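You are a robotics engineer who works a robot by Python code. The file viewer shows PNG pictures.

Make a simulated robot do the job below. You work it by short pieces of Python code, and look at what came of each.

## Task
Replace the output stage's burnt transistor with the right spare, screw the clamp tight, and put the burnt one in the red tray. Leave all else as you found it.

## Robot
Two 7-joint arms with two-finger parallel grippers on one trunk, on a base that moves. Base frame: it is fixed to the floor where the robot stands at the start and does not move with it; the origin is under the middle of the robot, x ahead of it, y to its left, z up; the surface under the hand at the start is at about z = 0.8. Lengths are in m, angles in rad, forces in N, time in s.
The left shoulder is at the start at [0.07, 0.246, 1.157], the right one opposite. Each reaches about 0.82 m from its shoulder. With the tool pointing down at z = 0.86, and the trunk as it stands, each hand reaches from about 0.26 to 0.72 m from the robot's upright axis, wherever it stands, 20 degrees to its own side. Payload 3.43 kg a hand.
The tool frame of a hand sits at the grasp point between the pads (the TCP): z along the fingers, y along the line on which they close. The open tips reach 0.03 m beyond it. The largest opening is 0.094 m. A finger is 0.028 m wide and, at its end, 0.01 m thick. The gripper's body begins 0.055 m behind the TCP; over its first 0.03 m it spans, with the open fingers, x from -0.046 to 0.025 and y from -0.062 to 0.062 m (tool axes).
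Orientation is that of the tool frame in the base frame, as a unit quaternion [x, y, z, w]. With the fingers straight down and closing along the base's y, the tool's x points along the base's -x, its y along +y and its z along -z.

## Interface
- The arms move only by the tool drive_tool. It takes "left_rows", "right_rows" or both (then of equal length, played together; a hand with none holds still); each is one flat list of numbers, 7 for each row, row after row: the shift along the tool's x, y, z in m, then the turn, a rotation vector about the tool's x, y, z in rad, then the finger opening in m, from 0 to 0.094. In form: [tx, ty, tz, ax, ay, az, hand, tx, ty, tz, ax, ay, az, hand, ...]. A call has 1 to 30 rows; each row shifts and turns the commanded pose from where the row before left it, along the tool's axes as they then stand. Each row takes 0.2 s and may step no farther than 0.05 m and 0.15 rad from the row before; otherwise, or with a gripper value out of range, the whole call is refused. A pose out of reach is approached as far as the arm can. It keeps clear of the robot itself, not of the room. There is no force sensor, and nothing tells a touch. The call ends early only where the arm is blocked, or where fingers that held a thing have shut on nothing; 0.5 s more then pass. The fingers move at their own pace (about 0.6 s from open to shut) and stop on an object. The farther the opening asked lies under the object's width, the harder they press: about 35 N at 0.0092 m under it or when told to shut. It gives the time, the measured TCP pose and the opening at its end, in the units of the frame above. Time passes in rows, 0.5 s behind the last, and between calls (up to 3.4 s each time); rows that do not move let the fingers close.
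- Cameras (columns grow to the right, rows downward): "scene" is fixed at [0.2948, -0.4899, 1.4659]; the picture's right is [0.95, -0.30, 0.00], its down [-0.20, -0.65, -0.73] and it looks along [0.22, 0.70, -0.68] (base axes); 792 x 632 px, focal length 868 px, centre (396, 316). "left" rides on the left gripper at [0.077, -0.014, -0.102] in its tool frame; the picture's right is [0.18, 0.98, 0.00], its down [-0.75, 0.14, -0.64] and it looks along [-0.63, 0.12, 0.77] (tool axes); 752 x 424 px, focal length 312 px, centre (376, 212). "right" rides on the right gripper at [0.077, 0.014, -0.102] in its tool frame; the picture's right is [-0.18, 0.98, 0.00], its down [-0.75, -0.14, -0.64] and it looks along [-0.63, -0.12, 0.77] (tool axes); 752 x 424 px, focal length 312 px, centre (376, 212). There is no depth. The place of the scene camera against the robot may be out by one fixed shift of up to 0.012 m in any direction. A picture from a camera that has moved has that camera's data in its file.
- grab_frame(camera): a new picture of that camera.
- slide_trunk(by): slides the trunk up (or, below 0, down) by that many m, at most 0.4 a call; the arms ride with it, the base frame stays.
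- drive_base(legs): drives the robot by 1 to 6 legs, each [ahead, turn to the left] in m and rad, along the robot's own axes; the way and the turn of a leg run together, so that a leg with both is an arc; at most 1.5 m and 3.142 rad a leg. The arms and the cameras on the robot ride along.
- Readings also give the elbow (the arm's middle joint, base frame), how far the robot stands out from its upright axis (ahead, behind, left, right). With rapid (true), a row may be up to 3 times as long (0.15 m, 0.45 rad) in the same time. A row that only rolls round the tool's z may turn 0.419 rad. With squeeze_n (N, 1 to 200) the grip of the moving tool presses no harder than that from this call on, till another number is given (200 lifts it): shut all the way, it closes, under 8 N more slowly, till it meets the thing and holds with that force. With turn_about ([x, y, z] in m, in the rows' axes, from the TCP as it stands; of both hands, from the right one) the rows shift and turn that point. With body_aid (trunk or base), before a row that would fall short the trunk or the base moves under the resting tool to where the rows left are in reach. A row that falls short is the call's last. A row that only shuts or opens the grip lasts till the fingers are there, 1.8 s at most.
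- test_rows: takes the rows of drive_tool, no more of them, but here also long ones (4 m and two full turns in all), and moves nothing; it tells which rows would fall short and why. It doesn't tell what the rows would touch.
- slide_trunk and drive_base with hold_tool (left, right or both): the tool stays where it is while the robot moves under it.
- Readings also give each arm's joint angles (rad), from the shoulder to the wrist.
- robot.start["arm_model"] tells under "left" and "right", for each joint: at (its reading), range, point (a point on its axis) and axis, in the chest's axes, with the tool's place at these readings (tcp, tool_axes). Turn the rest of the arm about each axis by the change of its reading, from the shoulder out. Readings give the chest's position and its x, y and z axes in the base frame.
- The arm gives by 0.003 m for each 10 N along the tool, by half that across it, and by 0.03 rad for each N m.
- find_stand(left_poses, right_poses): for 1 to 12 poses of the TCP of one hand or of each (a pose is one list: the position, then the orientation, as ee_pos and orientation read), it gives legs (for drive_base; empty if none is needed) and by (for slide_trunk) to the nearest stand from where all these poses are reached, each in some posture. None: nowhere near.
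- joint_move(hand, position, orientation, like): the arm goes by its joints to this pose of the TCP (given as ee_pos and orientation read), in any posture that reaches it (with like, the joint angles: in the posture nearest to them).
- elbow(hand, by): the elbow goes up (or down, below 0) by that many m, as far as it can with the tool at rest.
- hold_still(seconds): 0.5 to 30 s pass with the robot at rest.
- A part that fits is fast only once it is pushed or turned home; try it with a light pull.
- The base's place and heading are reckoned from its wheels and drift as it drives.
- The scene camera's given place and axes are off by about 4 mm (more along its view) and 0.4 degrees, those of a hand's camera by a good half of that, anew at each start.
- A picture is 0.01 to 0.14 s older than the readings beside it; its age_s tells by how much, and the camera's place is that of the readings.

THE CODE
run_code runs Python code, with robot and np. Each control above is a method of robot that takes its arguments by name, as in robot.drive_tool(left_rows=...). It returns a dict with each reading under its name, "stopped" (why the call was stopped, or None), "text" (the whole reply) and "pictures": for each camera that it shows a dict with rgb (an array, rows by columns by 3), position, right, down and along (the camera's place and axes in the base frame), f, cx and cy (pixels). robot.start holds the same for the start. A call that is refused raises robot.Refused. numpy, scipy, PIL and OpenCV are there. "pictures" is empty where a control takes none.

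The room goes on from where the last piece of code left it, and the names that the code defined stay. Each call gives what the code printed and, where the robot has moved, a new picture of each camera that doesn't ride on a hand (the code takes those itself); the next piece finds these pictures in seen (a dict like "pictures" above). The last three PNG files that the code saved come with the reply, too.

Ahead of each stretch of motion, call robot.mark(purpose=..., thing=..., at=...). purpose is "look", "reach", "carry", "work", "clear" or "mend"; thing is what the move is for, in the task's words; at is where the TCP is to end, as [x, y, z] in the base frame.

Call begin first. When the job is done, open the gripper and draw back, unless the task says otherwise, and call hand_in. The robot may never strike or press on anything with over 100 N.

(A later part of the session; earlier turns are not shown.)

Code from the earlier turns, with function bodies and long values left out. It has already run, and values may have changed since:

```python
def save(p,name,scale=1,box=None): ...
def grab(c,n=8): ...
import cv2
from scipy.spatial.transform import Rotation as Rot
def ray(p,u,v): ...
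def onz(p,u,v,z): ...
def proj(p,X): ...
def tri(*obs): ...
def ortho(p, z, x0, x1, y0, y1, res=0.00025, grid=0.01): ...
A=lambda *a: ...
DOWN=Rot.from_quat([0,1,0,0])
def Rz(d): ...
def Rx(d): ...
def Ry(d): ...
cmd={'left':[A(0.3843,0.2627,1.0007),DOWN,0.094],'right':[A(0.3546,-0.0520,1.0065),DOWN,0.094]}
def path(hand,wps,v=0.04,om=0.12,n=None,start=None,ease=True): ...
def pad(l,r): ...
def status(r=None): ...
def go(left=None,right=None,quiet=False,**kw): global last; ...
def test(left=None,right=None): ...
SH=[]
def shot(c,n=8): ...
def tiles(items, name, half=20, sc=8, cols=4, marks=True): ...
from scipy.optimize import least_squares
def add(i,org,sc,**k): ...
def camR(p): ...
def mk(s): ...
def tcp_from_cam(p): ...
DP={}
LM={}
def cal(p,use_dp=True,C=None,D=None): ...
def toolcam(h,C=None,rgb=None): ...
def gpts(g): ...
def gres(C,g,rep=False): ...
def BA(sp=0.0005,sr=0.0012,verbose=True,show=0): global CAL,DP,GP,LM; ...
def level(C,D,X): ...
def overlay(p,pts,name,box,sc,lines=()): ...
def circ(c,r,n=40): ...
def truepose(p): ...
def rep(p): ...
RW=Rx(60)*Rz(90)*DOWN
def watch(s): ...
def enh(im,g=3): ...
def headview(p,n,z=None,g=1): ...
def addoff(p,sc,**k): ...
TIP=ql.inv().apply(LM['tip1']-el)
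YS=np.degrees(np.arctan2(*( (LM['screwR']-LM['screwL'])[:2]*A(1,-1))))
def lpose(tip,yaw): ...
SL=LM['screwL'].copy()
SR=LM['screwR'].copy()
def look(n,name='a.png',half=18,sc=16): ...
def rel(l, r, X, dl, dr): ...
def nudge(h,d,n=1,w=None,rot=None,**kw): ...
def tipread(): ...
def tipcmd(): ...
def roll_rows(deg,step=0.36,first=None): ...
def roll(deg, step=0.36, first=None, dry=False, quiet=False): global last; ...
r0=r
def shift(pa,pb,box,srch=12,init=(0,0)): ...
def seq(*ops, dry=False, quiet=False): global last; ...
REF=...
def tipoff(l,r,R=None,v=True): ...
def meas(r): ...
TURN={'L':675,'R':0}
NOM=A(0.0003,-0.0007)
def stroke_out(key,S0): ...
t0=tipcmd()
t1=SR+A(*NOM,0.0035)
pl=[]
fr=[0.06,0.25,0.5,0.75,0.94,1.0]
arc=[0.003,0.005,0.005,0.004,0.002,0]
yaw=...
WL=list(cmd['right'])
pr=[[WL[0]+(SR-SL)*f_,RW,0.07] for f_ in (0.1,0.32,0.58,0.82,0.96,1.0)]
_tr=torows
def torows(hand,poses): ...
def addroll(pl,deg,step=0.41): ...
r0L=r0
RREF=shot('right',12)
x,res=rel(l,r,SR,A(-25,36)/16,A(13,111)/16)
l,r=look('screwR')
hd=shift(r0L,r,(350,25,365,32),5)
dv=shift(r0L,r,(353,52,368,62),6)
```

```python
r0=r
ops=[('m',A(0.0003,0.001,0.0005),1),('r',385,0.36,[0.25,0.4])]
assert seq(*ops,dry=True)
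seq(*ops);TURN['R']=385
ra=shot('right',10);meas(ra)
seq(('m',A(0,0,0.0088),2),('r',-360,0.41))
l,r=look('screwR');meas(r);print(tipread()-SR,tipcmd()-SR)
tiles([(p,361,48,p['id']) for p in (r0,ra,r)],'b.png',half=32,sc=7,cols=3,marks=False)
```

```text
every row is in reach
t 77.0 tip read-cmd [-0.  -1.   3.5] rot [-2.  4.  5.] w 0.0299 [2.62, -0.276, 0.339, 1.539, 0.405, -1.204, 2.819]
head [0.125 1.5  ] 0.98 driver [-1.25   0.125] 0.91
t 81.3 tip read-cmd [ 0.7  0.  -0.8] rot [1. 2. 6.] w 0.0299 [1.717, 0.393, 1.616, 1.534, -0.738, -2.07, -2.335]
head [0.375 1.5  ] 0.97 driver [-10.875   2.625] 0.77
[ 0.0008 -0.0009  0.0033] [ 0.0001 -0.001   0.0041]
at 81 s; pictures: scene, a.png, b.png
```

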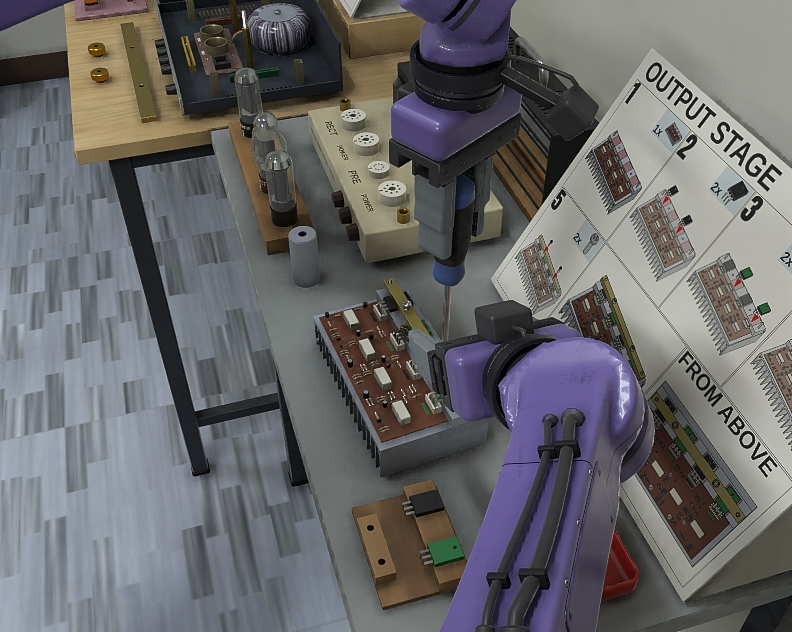

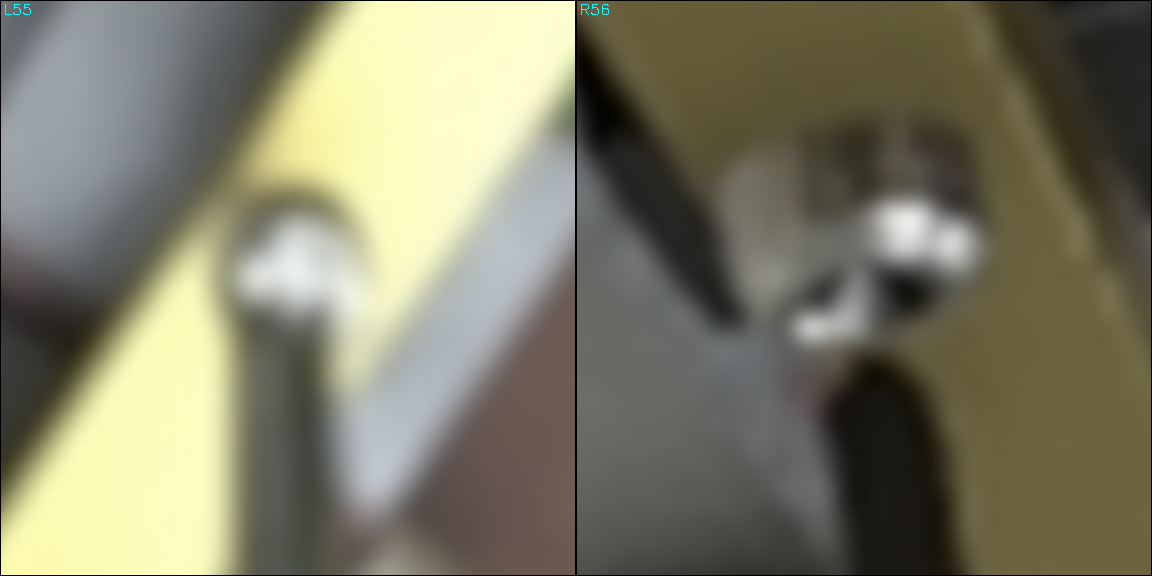

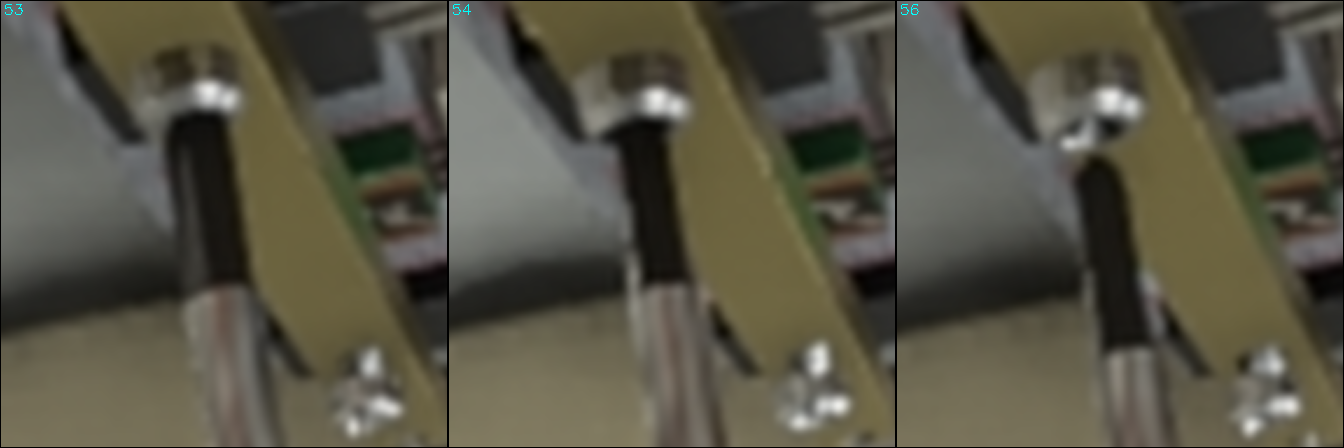

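```python
x,res=rel(l,r,SR,A(-14,16)/16,A(6,72)/16);print(x,res)
REF=dict(l=l,r=r,x=x+A(0,0,0.0008),X=SR,lb=[(335,45,366,95),(385,45,416,95)],lt=(369,78,380,92),rb=(376,14,402,52),rt=(352,38,365,50))
def meas(r):
    bg=shift(r0,r,(376,14,402,52),4);hd=shift(r0,r,(350,25,365,32),6,(1,4));dv=shift(r0,r,(354,52,367,62),5,(1,4))
    print('head',hd[0]-bg[0],hd[1],'driver',dv[0]-bg[0],dv[1]);return (hd[0]-bg[0])[1],(dv[0]-bg[0])[1]
def stroke_out(key,S0,wind=True):
    hz=TURN[key]/360*0.0007+0.0002
    if wind: seq(('m',A(0,0,S0[2]+hz+0.0035-tipcmd()[2]),2),('r',-360,0.41),quiet=True)
    l=shot('left',10);r=shot('right',10);x=tipoff(l,r)
    assert np.abs(x[:2]).max()<0.0025
    t=tipcmd();back=S0[:2]+NOM-(t[:2]-x[:2])
    seq(('m',A(-x[0],-x[1],-0.0025),1),('m',A(0,0,-0.003),1),('m',A(*back,S0[2]+hz-0.0046-(t[2]-0.0055)),1),quiet=True)
    rb=shot('right',10);h0,d=meas(rb)
    assert d-h0<0.3
    assert seq(('r',360,0.38),dry=True)
    seq(('r',360,0.38));TURN[key]+=360
    ra=shot('right',10);h1,d=meas(ra)
    return (h0,h1),(rb,ra)
PS=[]
for k in range(3):
    hs,ps=stroke_out('R',SR,k>0);print(TURN,hs);PS+=ps
    tiles([(p,361,48,p['id']) for p in PS],'a.png',half=32,sc=7,cols=3,marks=False)
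    if not 0.9<hs[1]-hs[0]<1.9: break
```

```text
[0.0003 0.0007 0.0021] [ 0.0888  0.1009 -0.0935 -0.0033]
tipoff [0.3 0.7 2.9] res [0. 0. 0. 0.] [1.0, 1.0] (array([0., 0.]), 1.0) 1.0 1.0
head [0.    1.375] 0.98 driver [-1.125  0.125] 0.91
every row is in reach
t 86.4 tip read-cmd [ 0.8 -0.1  2.8] rot [-6.  1.  6.] w 0.0299 [2.618, -0.255, 0.354, 1.548, 0.37, -1.192, 2.834]
head [0.375 3.125] 0.94 driver [-1.     1.625] 0.9
{'L': 1755, 'R': 745} (np.float64(1.375), np.float64(3.125))
tipoff [-0.1  0.4  4.4] res [-0.2 -0.2  0.2  0. ] [1.0, 1.0] (array([0.25, 0.  ]), 0.98) 0.99 0.95
head [0.5 3. ] 0.93 driver [-0.875  1.5  ] 0.86
every row is in reach
t 95.6 tip read-cmd [-0.3 -1.1  3.4] rot [-2.  1.  2.] w 0.0298 [2.609, -0.234, 0.379, 1.541, 0.332, -1.203, 2.864]
head [0.625 4.375] 0.93 driver [-0.625  2.875] 0.87
{'L': 1755, 'R': 1105} (np.float64(3.0), np.float64(4.375))
tipoff [0.6 1.  4.1] res [ 0.1  0.1 -0.1 -0. ] [1.0, 1.0] (array([-0.375,  0.   ]), 0.98) 0.99 0.92
head [0.75 4.5 ] 0.92 driver [-0.875  3.   ] 0.86
every row is in reach
t 105.0 tip read-cmd [ 0.3 -1.3  3.2] rot [ 1. -3.  6.] w 0.0298 [2.604, -0.218, 0.394, 1.543, 0.3, -1.203, 2.89]
head [1.5  5.75] 0.89 driver [-0.125  4.25 ] 0.83
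{'L': 1755, 'R': 1465} (np.float64(4.5), np.float64(5.75))
at 105 s; pictures: scene, a.png
```

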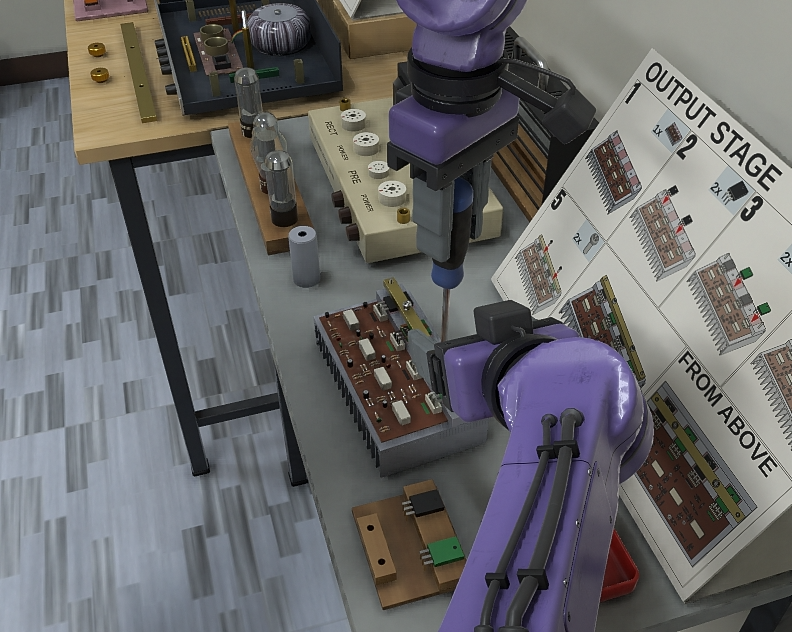

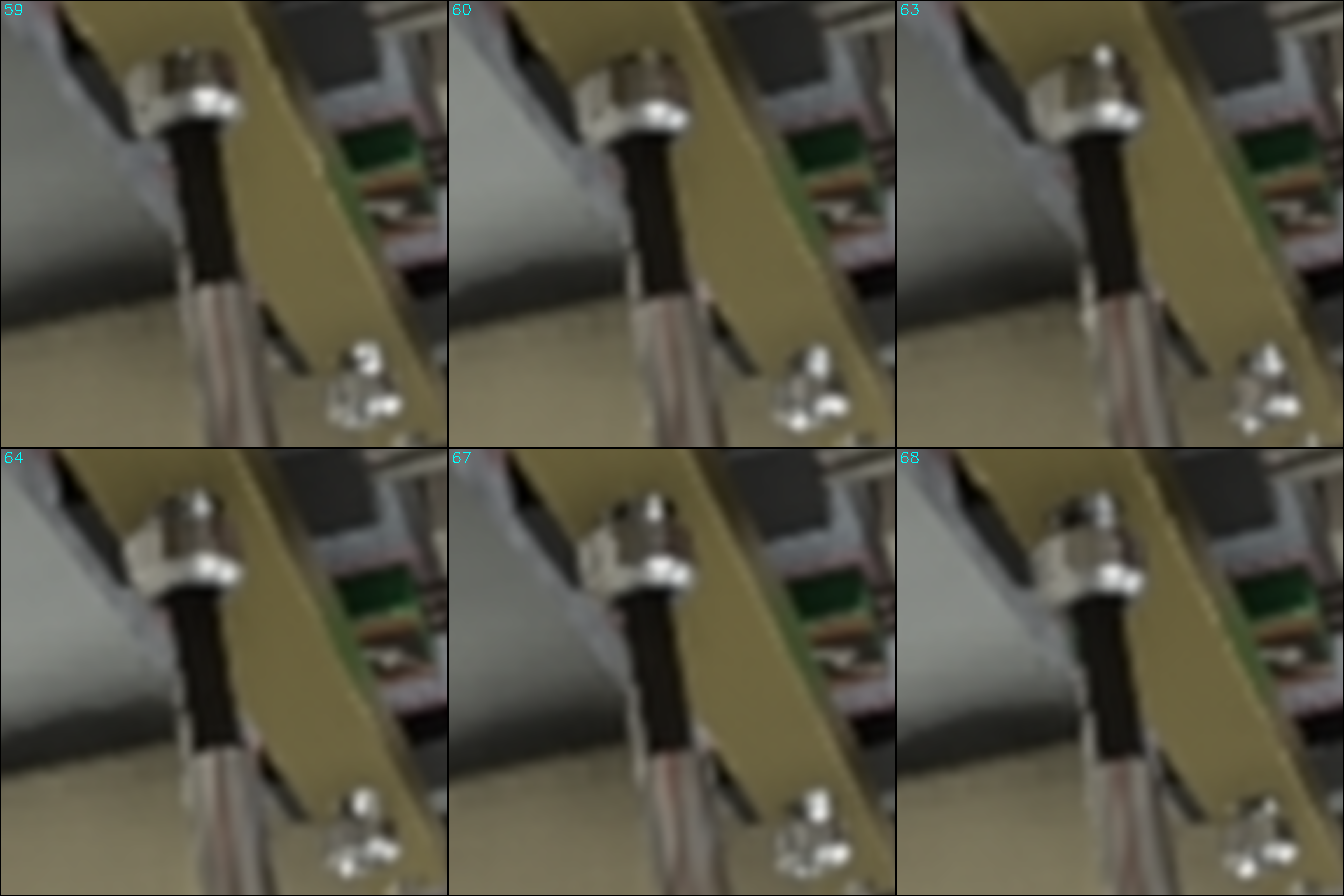

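```python
REFR=REF;r0R=r0;RREFR=RREF;WR=list(cmd['right'])
t0=tipcmd();PARK=A(0.555,0.27,0.895)
pl=path('left',[lpose(t0+A(0,0,0.014),119.8),lpose(t0+A(0.005,0.04,0.03),123),lpose(PARK,139.8)],v=0.035)
pl=path('left',[lpose(t0+A(0,0,0.012),119.8)],n=2)
pl+=path('left',[lpose(t0+A(0.005,0.03,0.028),122),lpose(PARK,139.8)],v=0.035,start=pl[-1])
BC=(SL+SR)/2;RB=Rz(90+YS)*DOWN
pr=[list(cmd['right'])]*4+path('right',[[A(BC[0],BC[1]-0.012,0.93),Rx(9)*RB,0.036],[A(BC[0],BC[1],0.908),RB,0.03]],v=0.025)
print(len(pl),len(pr));test(left=pl,right=pr)
for a_,b_ in zip(*pad(pl,pr)): print(a_[0]+a_[1].apply(TIP),b_[0]+b_[1].apply(A(0.014,0,0.03)))
```

```text
11 16
every row is in reach
[0.5069 0.0407 0.872 ] [ 0.5067 -0.0036  0.9303]
[0.5069 0.0407 0.878 ] [ 0.5067 -0.0036  0.9303]
[0.5088 0.0527 0.8864] [ 0.5067 -0.0036  0.9303]
[0.5132 0.0777 0.8941] [ 0.5067 -0.0036  0.9303]
[0.5185 0.1061 0.8944] [0.5063 0.0011 0.9295]
[0.5243 0.1351 0.8947] [0.5057 0.0098 0.9274]
[0.5304 0.1647 0.8948] [0.5051 0.0188 0.9248]
[0.5371 0.195  0.8949] [0.5046 0.027  0.9218]
[0.5443 0.2261 0.895 ] [0.5042 0.0346 0.9184]
[0.5513 0.2552 0.895 ] [0.5039 0.0417 0.9147]
[0.555 0.27  0.895] [0.5037 0.0482 0.9107]
[0.555 0.27  0.895] [0.5037 0.0543 0.9064]
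[0.555 0.27  0.895] [0.5038 0.06   0.9018]
[0.555 0.27  0.895] [0.5039 0.0653 0.8965]
[0.555 0.27  0.895] [0.5039 0.0694 0.8848]
[0.555 0.27  0.895] [0.5039 0.0712 0.878 ]
at 105 s; pictures: scene
```

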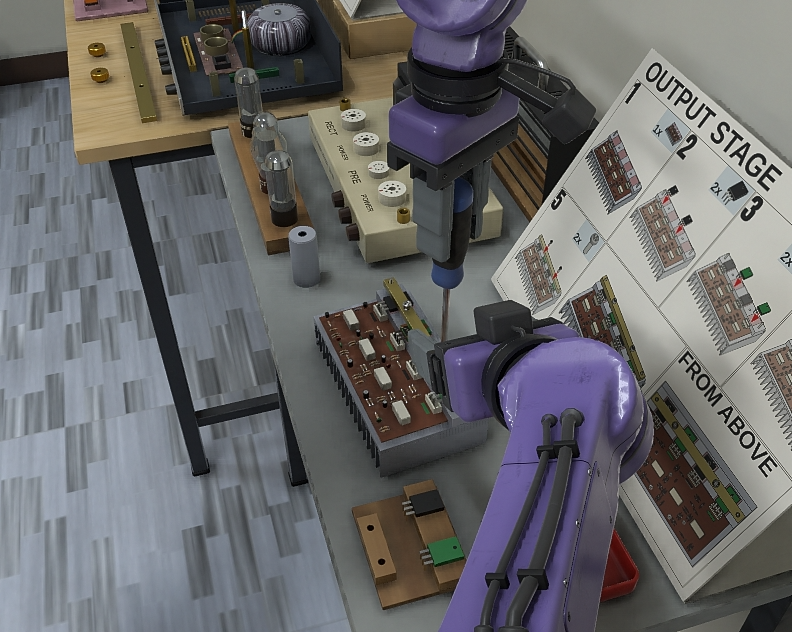

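```python
robot.mark(purpose='reach',thing='clamp',at=[float(BC[0]),float(BC[1]),0.889])
go(left=pl,right=pr)
s=shot('scene');l=shot('left',16);r=shot('right',16);print(s['id'],l['id'],r['id'])
save(r,'a.png',2);save(l,'b.png',2)
```

```text
left [0.5548 0.2692 1.0697] err mm [ 0.2  0.4 -1.1] rot mrad [1. 2. 6.] w 0.0298 q [2.601, 0.01, -0.052, 1.511, 0.377, -1.283, 2.744]
right [0.5043 0.0849 0.9078] err mm [ 1.6 -0.3 -0.2] rot mrad [-4.  1.  1.] w 0.0291 q [1.874, -0.14, 0.974, 1.199, -0.63, -1.34, -0.168]
t 109.2 chest [-0.0002, 0.0002, 1.1572] stopped None
69 70 71
at 109 s; pictures: scene, a.png, b.png
```

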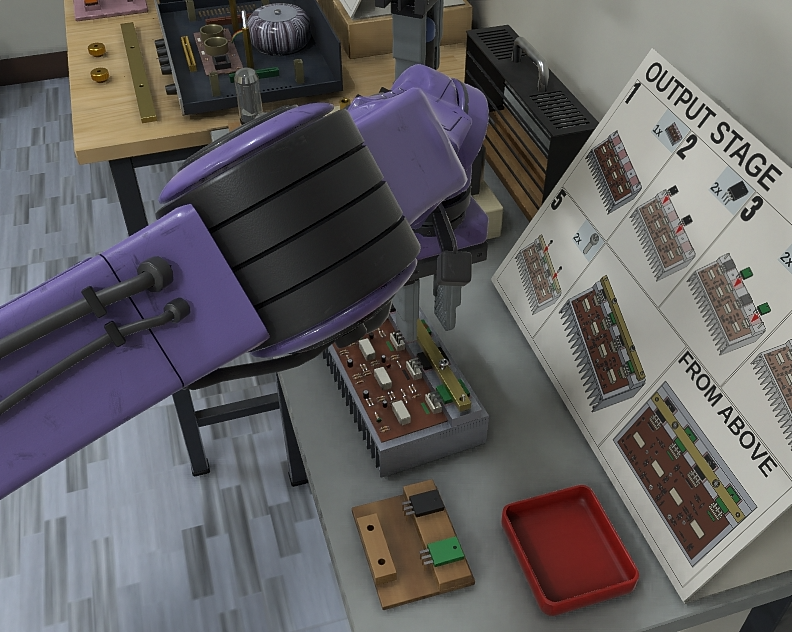

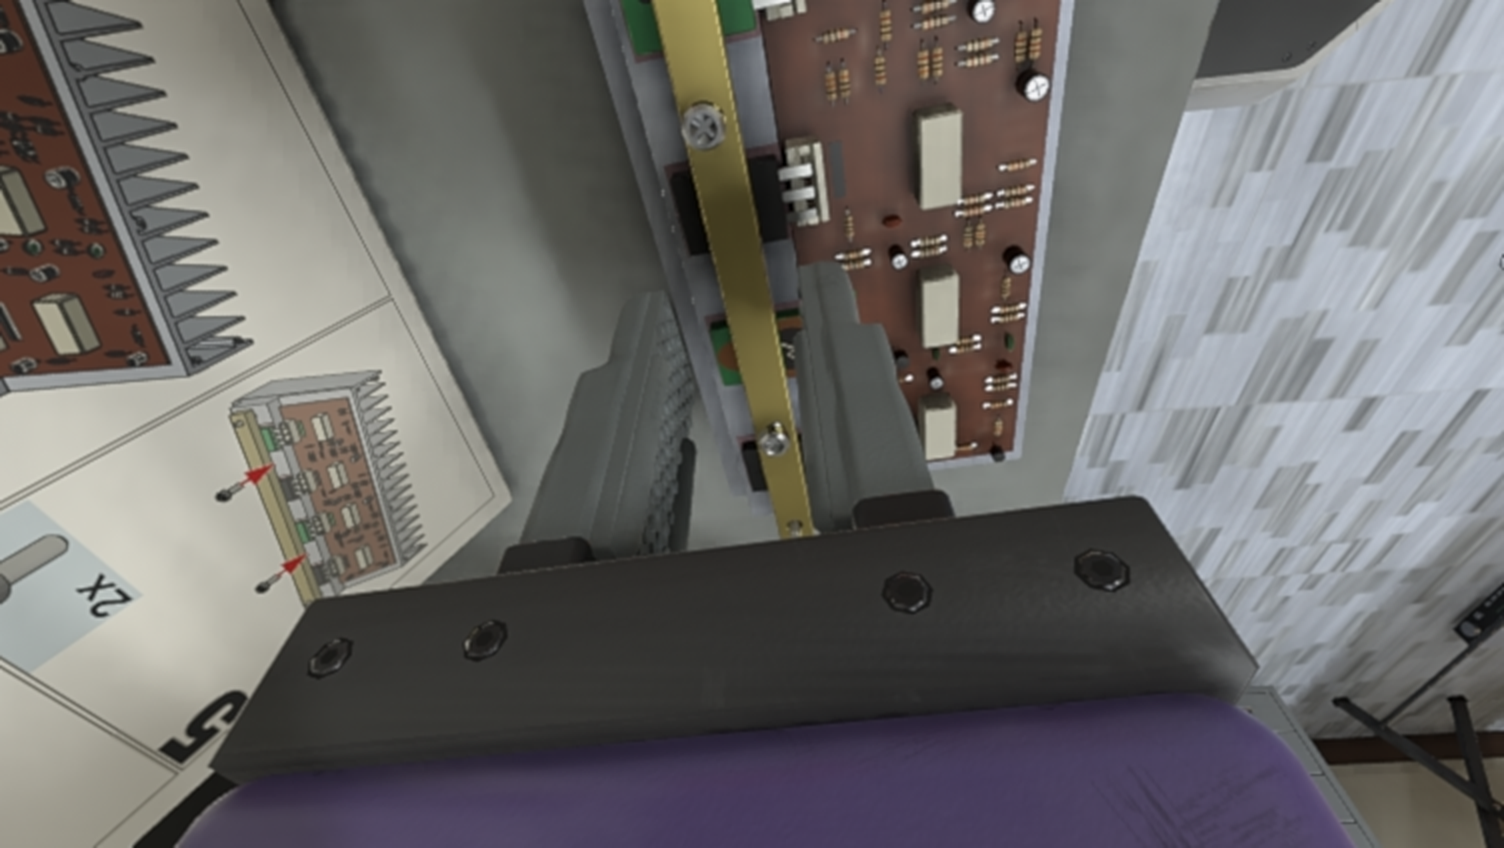

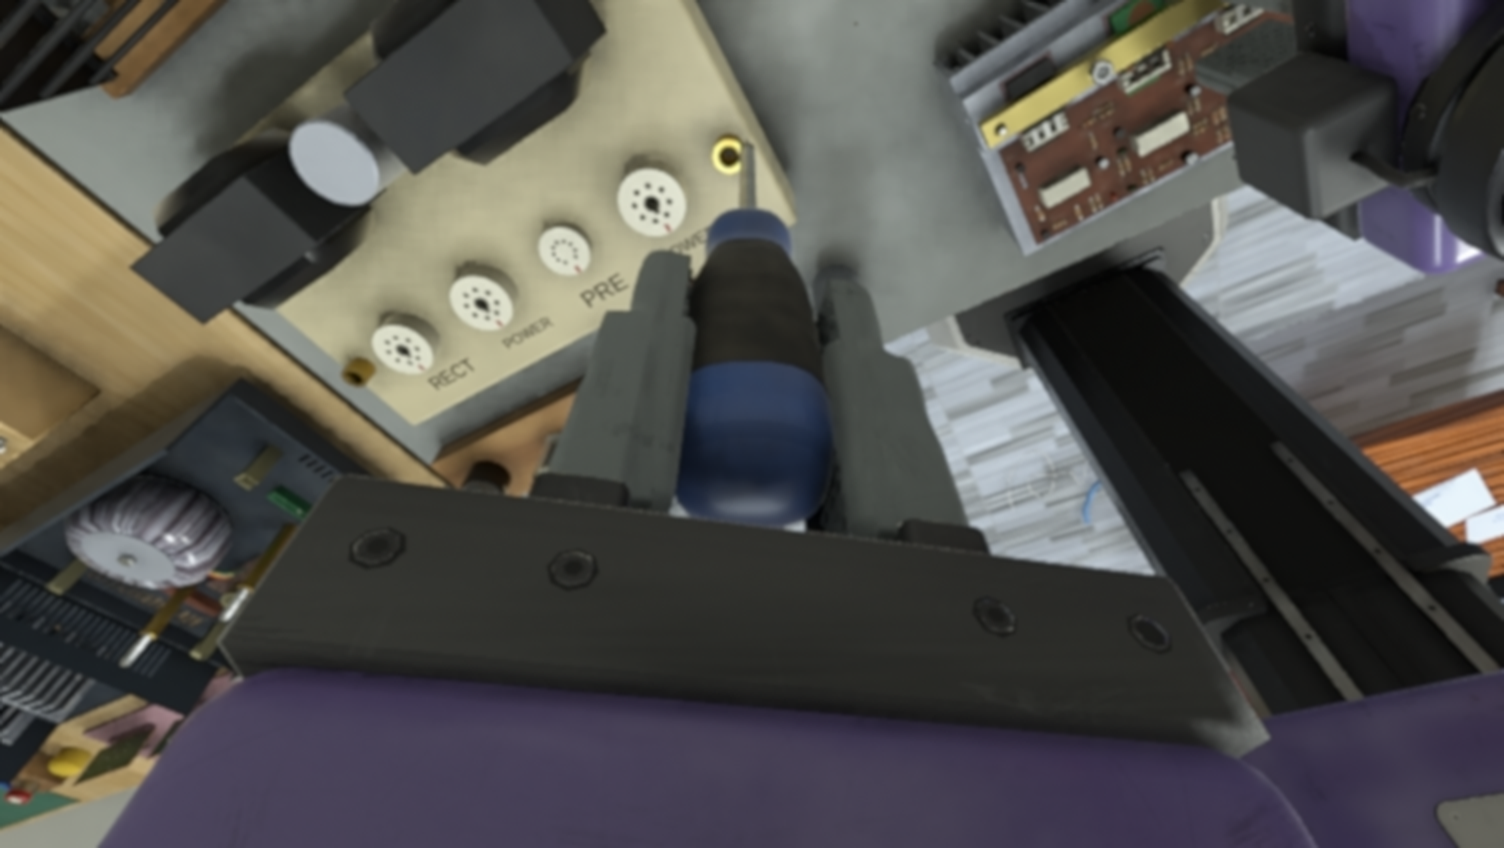

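```python
overlay(cal(r),[LM[n] for n in LM],'a.png',(280,0,560,280),5)
save(SH[5],'b.png',4,(480,0,752,350))
overlay(cal(l),[LM[n] for n in LM],'c.png',(460,0,650,140),6);
```

```text
at 109 s; pictures: a.png, b.png, c.png
```

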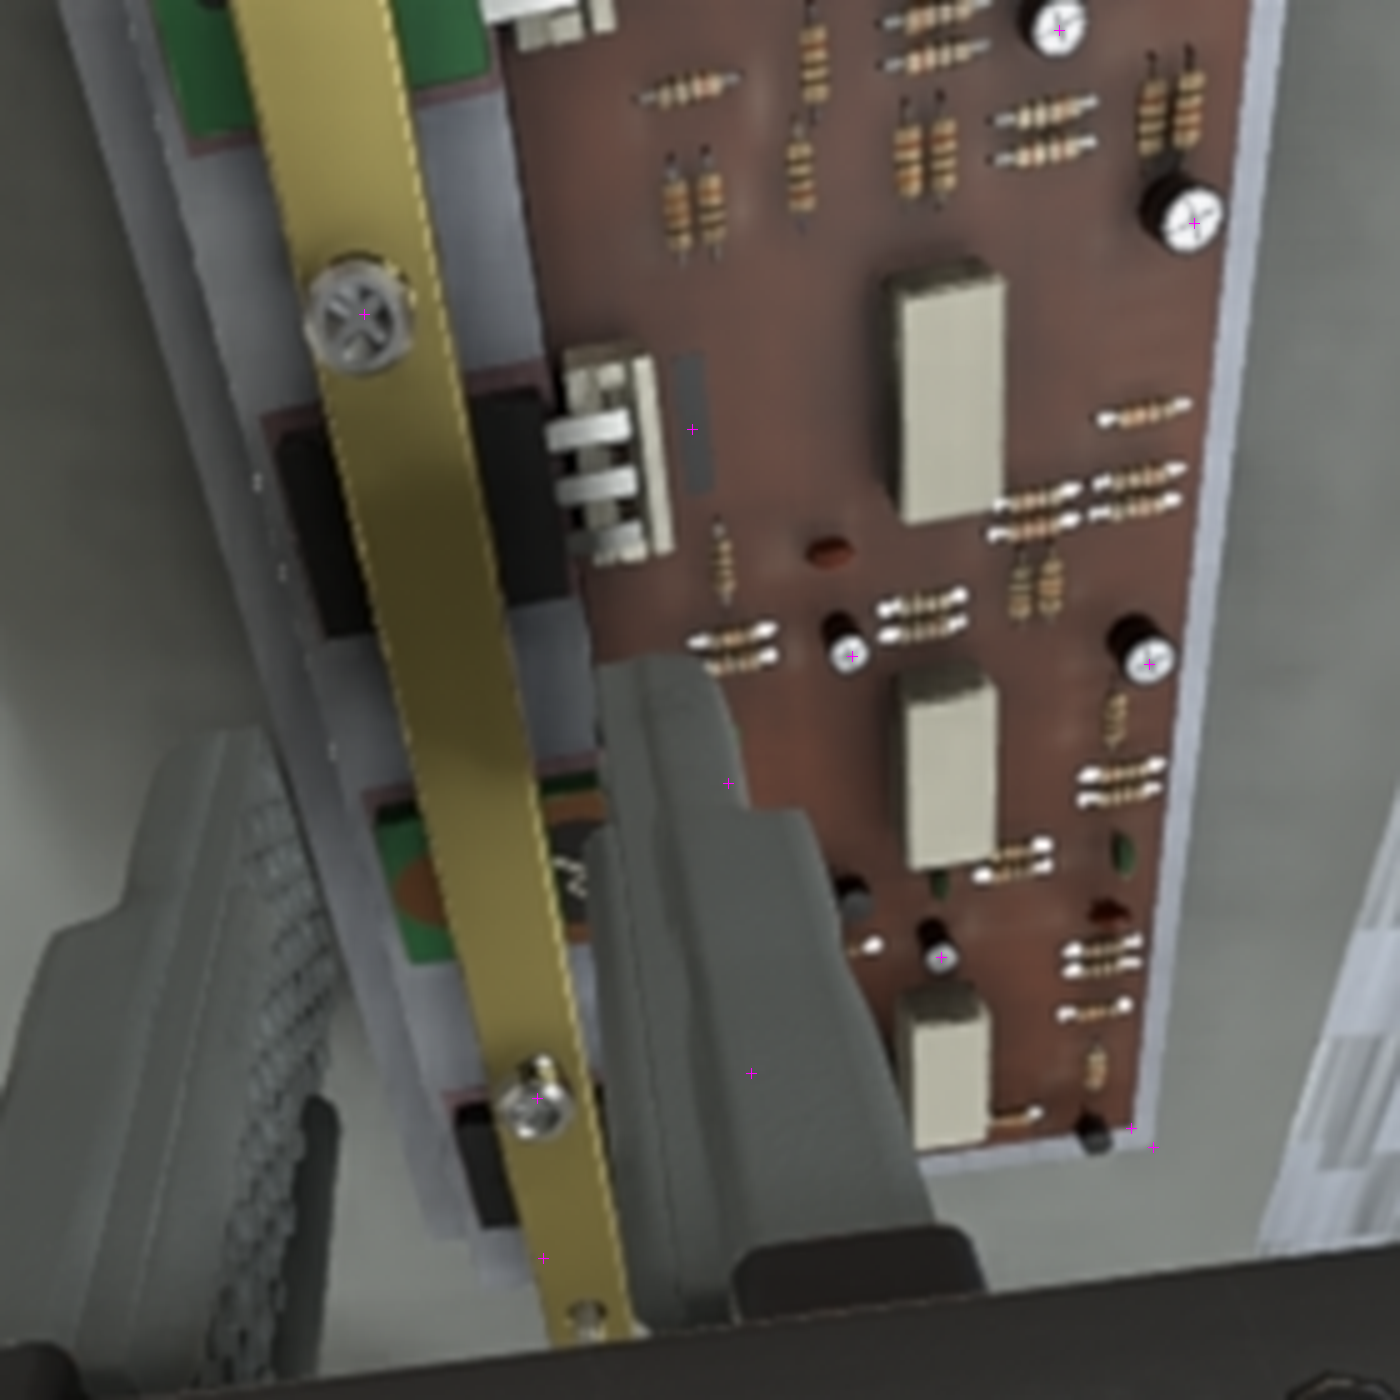

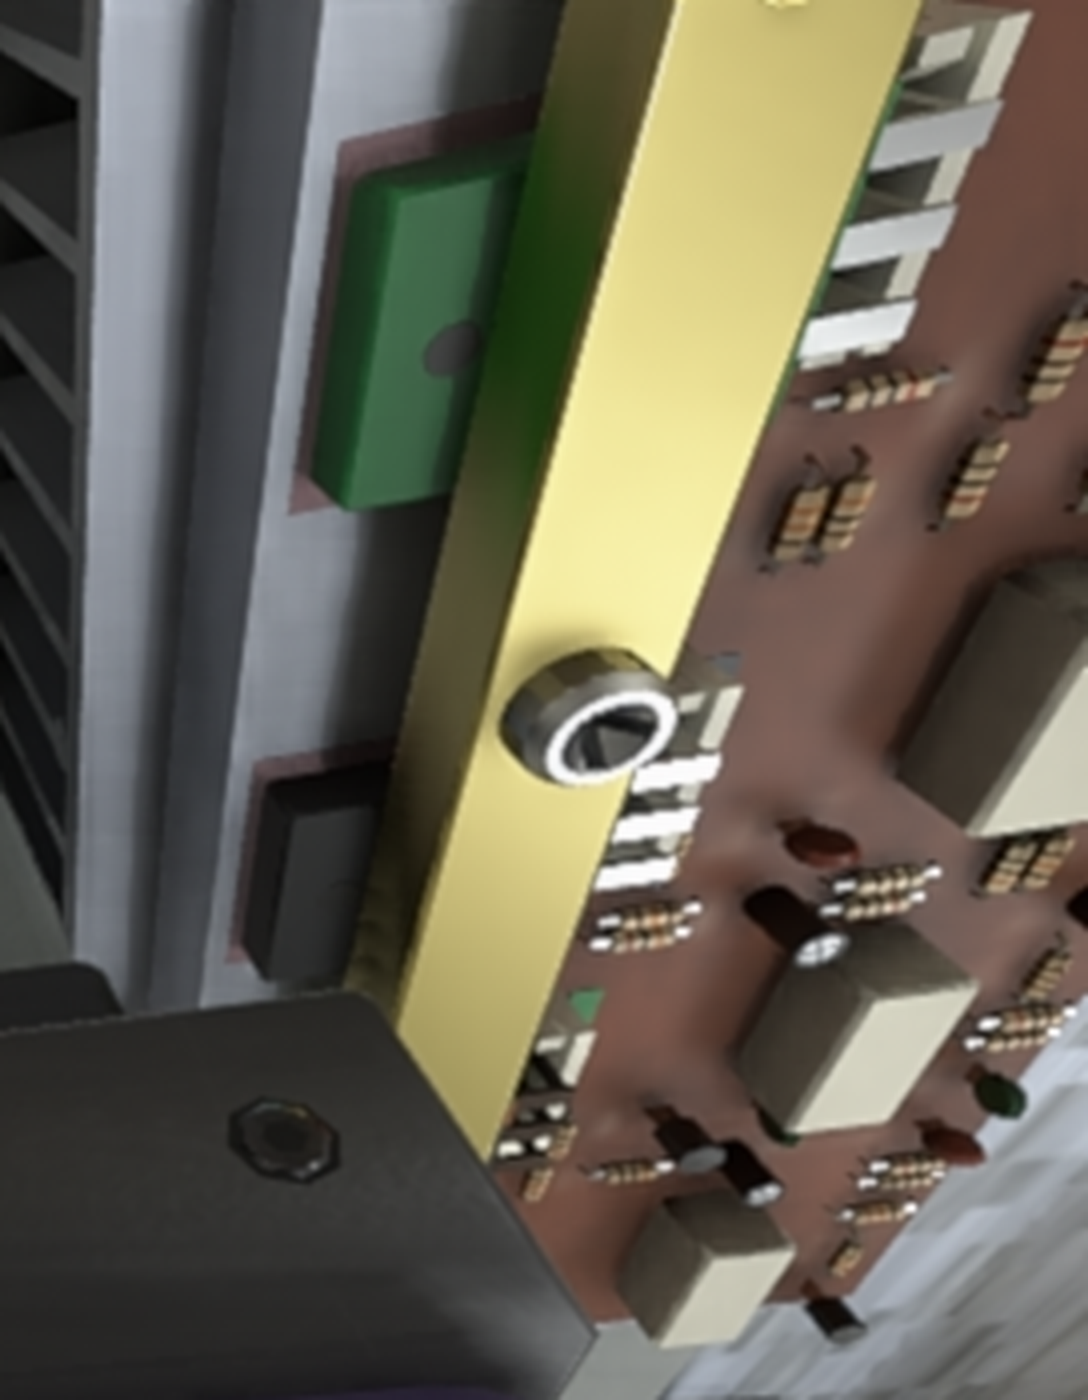

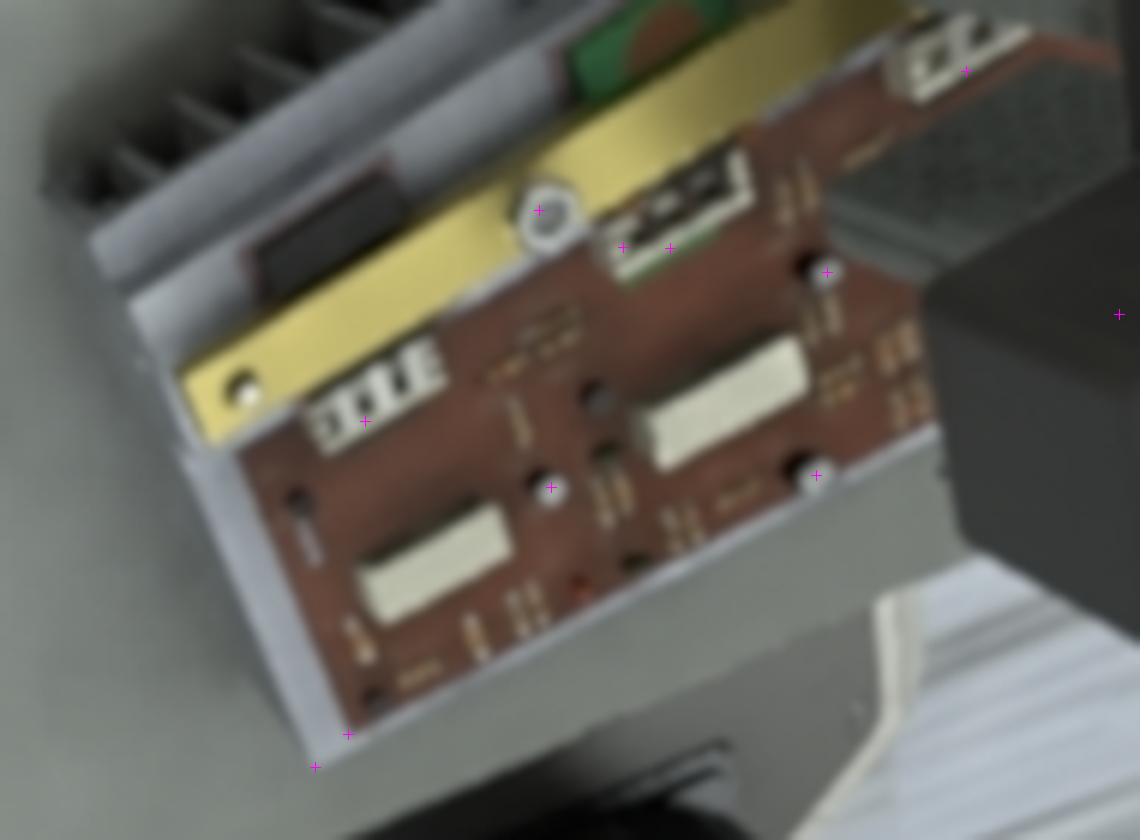

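```python
add(71,(280,0),5,capA=(1192,219),capB=(1149,661),capC=(1058,27),capD=(849,654),capE=(940,957),bm3=(693,423),hsNL=(1153,1148),t4FL=(192,138),p4FL=(189,158),p3FR=(262,415),t3FL=(326,640),w3LF=(904,525),w2LF=(909,872),w2LN=(996,861),w1LF=(916,1149),w1LN=(988,1141))
add(5,(480,0),4,t4FL=(349,511),p4FL=(288,514),p3FR=(254,763),t3FL=(269,982),w3LF=(968,837),w2LF=(793,1134),w2LN=(884,1125),w1LF=(662,1348),w1LN=(729,1341),screwR=(607,738),capD=(823,947),capE=(763,1191))
add(4,(420,0),5,t4FL=(275,238),p4FL=(247,254),p3FR=(262,483),t3FL=(295,686),w3LF=(860,541),w2LF=(801,868),w2LN=(884,857),w1LF=(754,1134),w1LN=(826,1126))
add(70,(460,0),6,capB=(815,477),capD=(826,273),capE=(550,489),hsNL=(314,769),pcbNL=(350,735))
SD=BA(0.0007,0.0015,show=4)
for n in ('screwR','screwL','t4FL','t3FL','p4FL','p3FR','w3LF','w2LF','w1LN','barRN','barRF','pcbNL','hsNR'): print(n,LM[n],(SD[n]*1e3).round(1))
rep(r);rep(l)
SL=LM['screwL'].copy();SR=LM['screwR'].copy();BC=(SL+SR)/2
YS=np.degrees(np.arctan2(*((SR-SL)[:2]*A(1,-1))));RS=Rz(YS);print(YS,np.degrees(np.arctan2(*((LM['hsNR']-LM['hsNL'])[:2]*A(1,-1)))))
def st(X): return RS.inv().apply(np.array(X)-A(BC[0],BC[1],0))
def ws(*X): return RS.apply(A(*X))+A(BC[0],BC[1],0)
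for n in ('t4FL','t3FL','p4FL','p3FR','barRN','barRF','gm2','bm3','gm4','hsNR','hsNL','hsFR'): print(n,st(LM[n]))
e,q=truepose(r);print(st(e),st(e+q.apply(A(0,0,.03))),((q*(RS*Rz(90)*DOWN).inv()).as_rotvec()*1e3))
q5=cal(SH[5])
for uv in ((672,0),(398,1030)):
    o,d=ray(q5,480+uv[0]/4,uv[1]/4);o=st(o);d=RS.inv().apply(d);print('bar top',o+d*(0.006-o[0])/d[0])
for uv in ((562,0),(450,497)):
    o,d=ray(q5,480+uv[0]/4,uv[1]/4);o=st(o);d=RS.inv().apply(d);print('bar bottom',o+d*(0.006-o[0])/d[0])
for uv in ((230,0),(386,0),(548,1340),(630,1320)): print(st(onz(cal(r),280+uv[0]/5,uv[1]/5,0.865)))
```

```text
4 right rms 0.23 [] [ 0.4 -0.2 -0.   0.3 -0.5  1.8]
5 right rms 0.25 [] [-0.1 -0.4 -0.4  0.3  0.4 -2.2]
7 scene rms 0.21 [] 
8 left rms 0.22 [] [-0.1  0.2 -0.2  0.4 -0.2 -0.6]
14 left rms 0.22 [] [ 0.4  0.6 -0.4  0.8 -1.4 -0.3]
15 right rms 0.24 [] [ 0.1 -0.1  0.3  0.3  0.3  0.8]
70 left rms 0.11 [] [ 0.  -0.1  0.  -0.1 -0.   0.1]
71 right rms 0.23 [] [-0.1  0.3  0.2 -0.1 -0.3  0.7]
scene [ 1.  -2.3 12.7 -7.3 -1.6 -0.2] +- [2.  2.3 2.1 2.6 2.3 1.9]
left [ 0.1  0.6  0.6  0.   0.7 -0.2] +- [0.2 0.5 0.7 1.6 1.4 1. ]
right [ 2.3 -1.4  0.7  4.2  1.1  5.4] +- [0.2 0.5 0.6 1.6 1.4 1. ]
screwR [0.5066 0.0414 0.8683] [0.3 0.4 0.7]
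screwL [0.4989 0.129  0.8682] [0.3 0.4 0.7]
t4FL [0.52   0.0295 0.8563] [0.3 0.4 0.8]
t3FL [0.5161 0.0751 0.8565] [0.3 0.4 0.7]
p4FL [0.5214 0.0317 0.8516] [0.3 0.4 0.8]
p3FR [0.5193 0.054  0.8513] [0.3 0.4 0.8]
w3LF [0.4563 0.0712 0.8509] [0.4 0.4 0.7]
w2LF [0.4528 0.1126 0.8517] [0.4 0.5 0.8]
w1LN [0.4384 0.1597 0.8503] [0.5 0.7 0.8]
barRN [ 0.5047 -0.0093  0.8656] [0.5 0.5 1. ]
barRF [ 0.5164 -0.0083  0.865 ] [0.5 0.5 0.9]
pcbNL [0.4157 0.166  0.8423] [0.4 0.4 0.7]
hsNR [ 0.4276 -0.0167  0.8399] [0.4 0.5 0.7]
71 right true-cmd [ 0.8  0.6 -1. ] [-1.4  0.7  0.9]
70 left true-cmd [-1.4  1.5 -0.5] [ 0.7 -1.3  7.8]
5.048730931075584 5.109739240939519
t4FL [ 0.0123 -0.057   0.8563]
t3FL [ 0.0124 -0.0113  0.8565]
p4FL [ 0.0139 -0.0549  0.8516]
p3FR [ 0.0137 -0.0325  0.8513]
barRN [-0.0063 -0.0943  0.8656]
barRF [ 0.0053 -0.0944  0.865 ]
gm2 [-0.0278  0.0207  0.8431]
bm3 [-0.0278 -0.0213  0.8433]
gm4 [-0.0279 -0.0671  0.8431]
hsNR [-0.0838 -0.0949  0.8399]
hsNL [-0.084   0.0951  0.8399]
hsFR [ 0.0236 -0.0954  0.8399]
[0.0009 0.0005 0.907 ] [0.0008 0.0005 0.877 ] [-1.3683  0.662   0.7154]
bar top [ 0.006  -0.0854  0.8647]
bar top [ 0.006  -0.0133  0.8653]
bar bottom [ 0.006  -0.0846  0.8565]
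bar bottom [ 0.006  -0.0566  0.8565]
[ 0.0051 -0.0663  0.865 ]
[-0.0065 -0.0641  0.865 ]
[0.006  0.0914 0.865 ]
[-0.0057  0.0894  0.865 ]
at 109 s; pictures: none, as the robot has not moved
```

```python
def patch(q,X,half,res):
    g=np.arange(-half,half+1)*res;U,V=np.meshgrid(g,g,indexing='ij')
    uv=proj(q,np.stack([X[0]+U,X[1]+V,np.full_like(U,X[2])],-1)).astype(np.float32)
    ok=uv[...,0].min()>1 and uv[...,1].min()>1 and uv[...,0].max()<q['rgb'].shape[1]-1 and uv[...,1].max()<q['rgb'].shape[0]-1 and (X-q['position'])@q['along']>0
    return cv2.remap(q['rgb'],uv[...,0]-.5,uv[...,1]-.5,cv2.INTER_CUBIC).astype(np.float32),ok
q71=cal(SH[71])
FEAT=[(LM[n].copy(),0.0032) for n in ('capA','capB','capC','capD','capE')]+[(LM[n].copy(),0.003) for n in ('w3LF','w2LF','w2LN','w1LN','p4FL','p3FR','t3FL','t4FL','hsNL','pcbNR','hsNR')]
for uv in ((690,88),(694,208),(800,178),(815,62),(935,55),(925,158),(1045,130),(1168,112),(1145,412),(1138,492),(1036,588),(922,616),(724,568),(735,648),(1118,718),(1120,783),(1102,957),(1096,1010),(1098,1066)):
    FEAT.append((onz(q71,280+uv[0]/5,uv[1]/5,0.8437),0.0045))
def track(p,refs,feats=None,thr=0.8,srch=0.003,v=True):
    DP.pop(p['id'],None);res=0.00012;feats=feats or FEAT
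    for it in range(2):
        q=cal(p);Xs=[];uv=[]
        for X,h in feats:
            n=int(h/res);m=int((srch if it==0 else 0.001)/res);I,ok=patch(q,X,n+m,res)
            if not ok: continue
            best=(thr,None)
            for k in refs:
                T,ok=patch(cal(SH[k]),X,n,res)
                if not ok or T.std((0,1)).max()<8: continue
                _,mx,_,loc=cv2.minMaxLoc(cv2.matchTemplate(I,T,cv2.TM_CCOEFF_NORMED))
                if mx>best[0] and 0<min(loc) and max(loc)<2*m: best=(mx,loc)
            if best[1]: Xs.append(X);uv.append(proj(q,X+A(best[1][1]-m,best[1][0]-m,0)*res))
        if len(Xs)<3: print('track failed',len(Xs));return truepose(p)
        Xs=np.array(Xs);uv=np.array(uv)
        f=lambda d:np.r_[(proj(cal(p,D={p['id']:d}),Xs)-uv).ravel()/0.2,d[:3]/0.0008,d[3:]/0.0018]
        s=least_squares(f,DP.get(p['id'],np.zeros(6)),x_scale=1e-3,loss='soft_l1')
        s=least_squares(f,s.x,x_scale=1e-3,loss='cauchy',f_scale=2);DP[p['id']]=s.x
    e=np.linalg.norm(s.fun[:-6].reshape(-1,2),axis=1)*0.2
    if v: print('track',p['id'],len(Xs),'pts, median %.2f'%np.median(e),'outl',(e>0.7).sum(),(s.x*1e3).round(1))
    return truepose(p)
def show(eq,R0):
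    e,q=eq;print('  stage: tips',(st(e+q.apply(A(0,0,.03)))*1e3).round(1),'rot',(RS.inv().apply((q*R0.inv()).as_rotvec())*1e3).round(1))
RB=RS*Rz(90)*DOWN
PB=ws(-0.0008,-0.0004,0.8895)
go(right=path('right',[[PB,RB,0.024]],n=3))
b0=shot('right',12);show(track(b0,[71]),RB)
e,q=truepose(b0);assert 0.8572<e[2]-0.03<0.8602
go(right=[[PB,RB,0.0]],squeeze_n=25)
b1=shot('right',16);show(track(b1,[71]),RB);bl1=shot('left',12);bs1=shot('scene')
save(b1,'a.png',2)
```

```text
left [0.5547 0.2692 1.0698] err mm [ 0.1  0.4 -1. ] rot mrad [1. 2. 6.] w 0.0298 q [2.601, 0.01, -0.052, 1.511, 0.377, -1.283, 2.744]
right [0.502  0.0852 0.8904] err mm [0.  0.5 0.9] rot mrad [-3.  3.  1.] w 0.0229 q [1.845, -0.152, 0.951, 1.189, -0.651, -1.306, -0.176]
t 110.4 chest [-0.0002, 0.0002, 1.1572] stopped None
track 72 29 pts, median 0.20 outl 2 [ 1.1  0.4 -0.7 -1.3 -2.   0.2]
  stage: tips [ -0.7   0.9 859. ] rot [-2.4  3.   1.2]
left [0.5547 0.2692 1.0698] err mm [ 0.1  0.4 -1. ] rot mrad [1. 2. 6.] w 0.0298 q [2.601, 0.01, -0.052, 1.511, 0.377, -1.283, 2.744]
right [0.502  0.0853 0.8902] err mm [0.  0.6 0.7] rot mrad [-6.  3.  1.] w 0.0111 q [1.845, -0.154, 0.951, 1.187, -0.648, -1.307, -0.178]
t 111.4 chest [-0.0003, 0.0002, 1.1572] stopped None
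track 73 30 pts, median 0.18 outl 3 [ 1.   0.4 -0.6 -1.3 -3.1 -0.4]
  stage: tips [ -0.7   0.9 858.9] rot [-2.8  2.7  0.7]
at 111 s; pictures: scene, a.png
```

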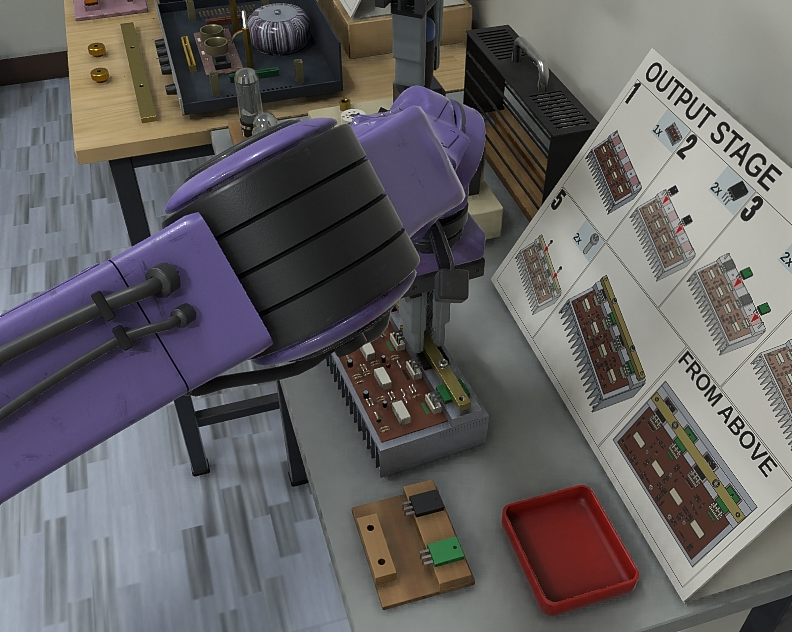

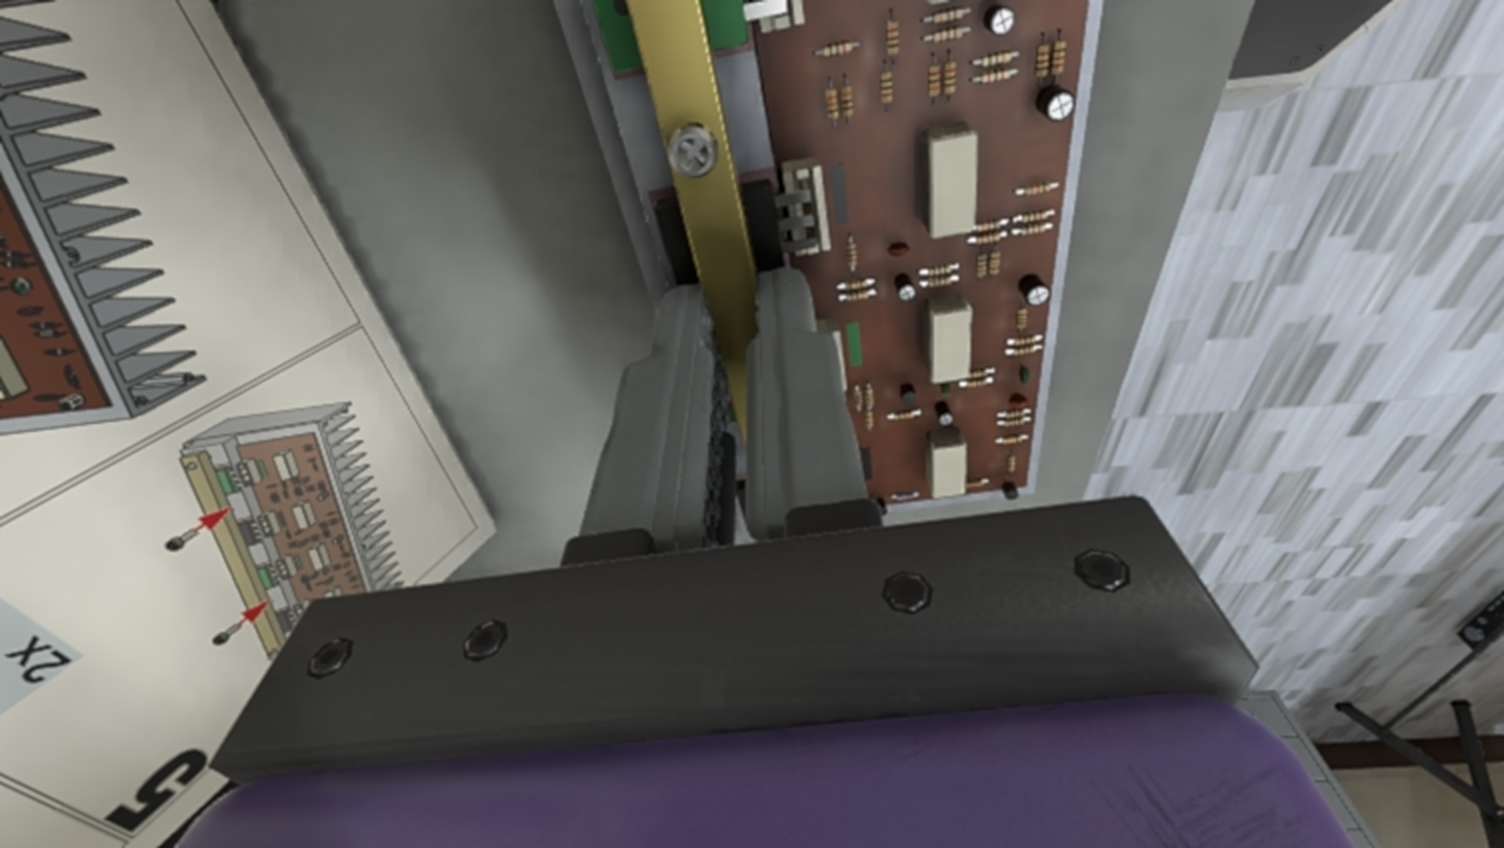

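```python
BT=A(0.572,0.085,0.8325)
robot.mark(purpose='carry',thing='clamp',at=[float(x) for x in BT])
go(right=path('right',[[PB+A(0,0,0.007),RB,0.0]],n=3))
b2=shot('right',16);show(track(b2,[71,73]),RB);bl2=shot('left',12);bs2=shot('scene')
def three(r,l,s,name):
    tiles([(r,352,90,'R%d'%r['id']),(l,530,52,'L%d'%l['id']),(s,450,378,'S%d'%s['id'])],name,half=48,sc=5,cols=3,marks=False)
three(b1,bl1,bs1,'a.png');three(b2,bl2,bs2,'b.png')
```

```text
left [0.5548 0.2693 1.0697] err mm [ 0.2  0.5 -1.1] rot mrad [1. 2. 6.] w 0.0298 q [2.601, 0.01, -0.052, 1.511, 0.377, -1.283, 2.744]
right [0.5029 0.0854 0.8968] err mm [0.9 0.7 0.3] rot mrad [-6.  3.  1.] w 0.0111 q [1.859, -0.148, 0.956, 1.194, -0.639, -1.316, -0.176]
t 112.4 chest [-0.0001, 0.0003, 1.1572] stopped None
track 76 30 pts, median 0.03 outl 0 [ 0.3 -0.6 -1.  -1.5 -0.3 -0.2]
  stage: tips [ -0.3   0.5 865.4] rot [-4.4  3.1  1. ]
at 112 s; pictures: scene, a.png, b.png
```

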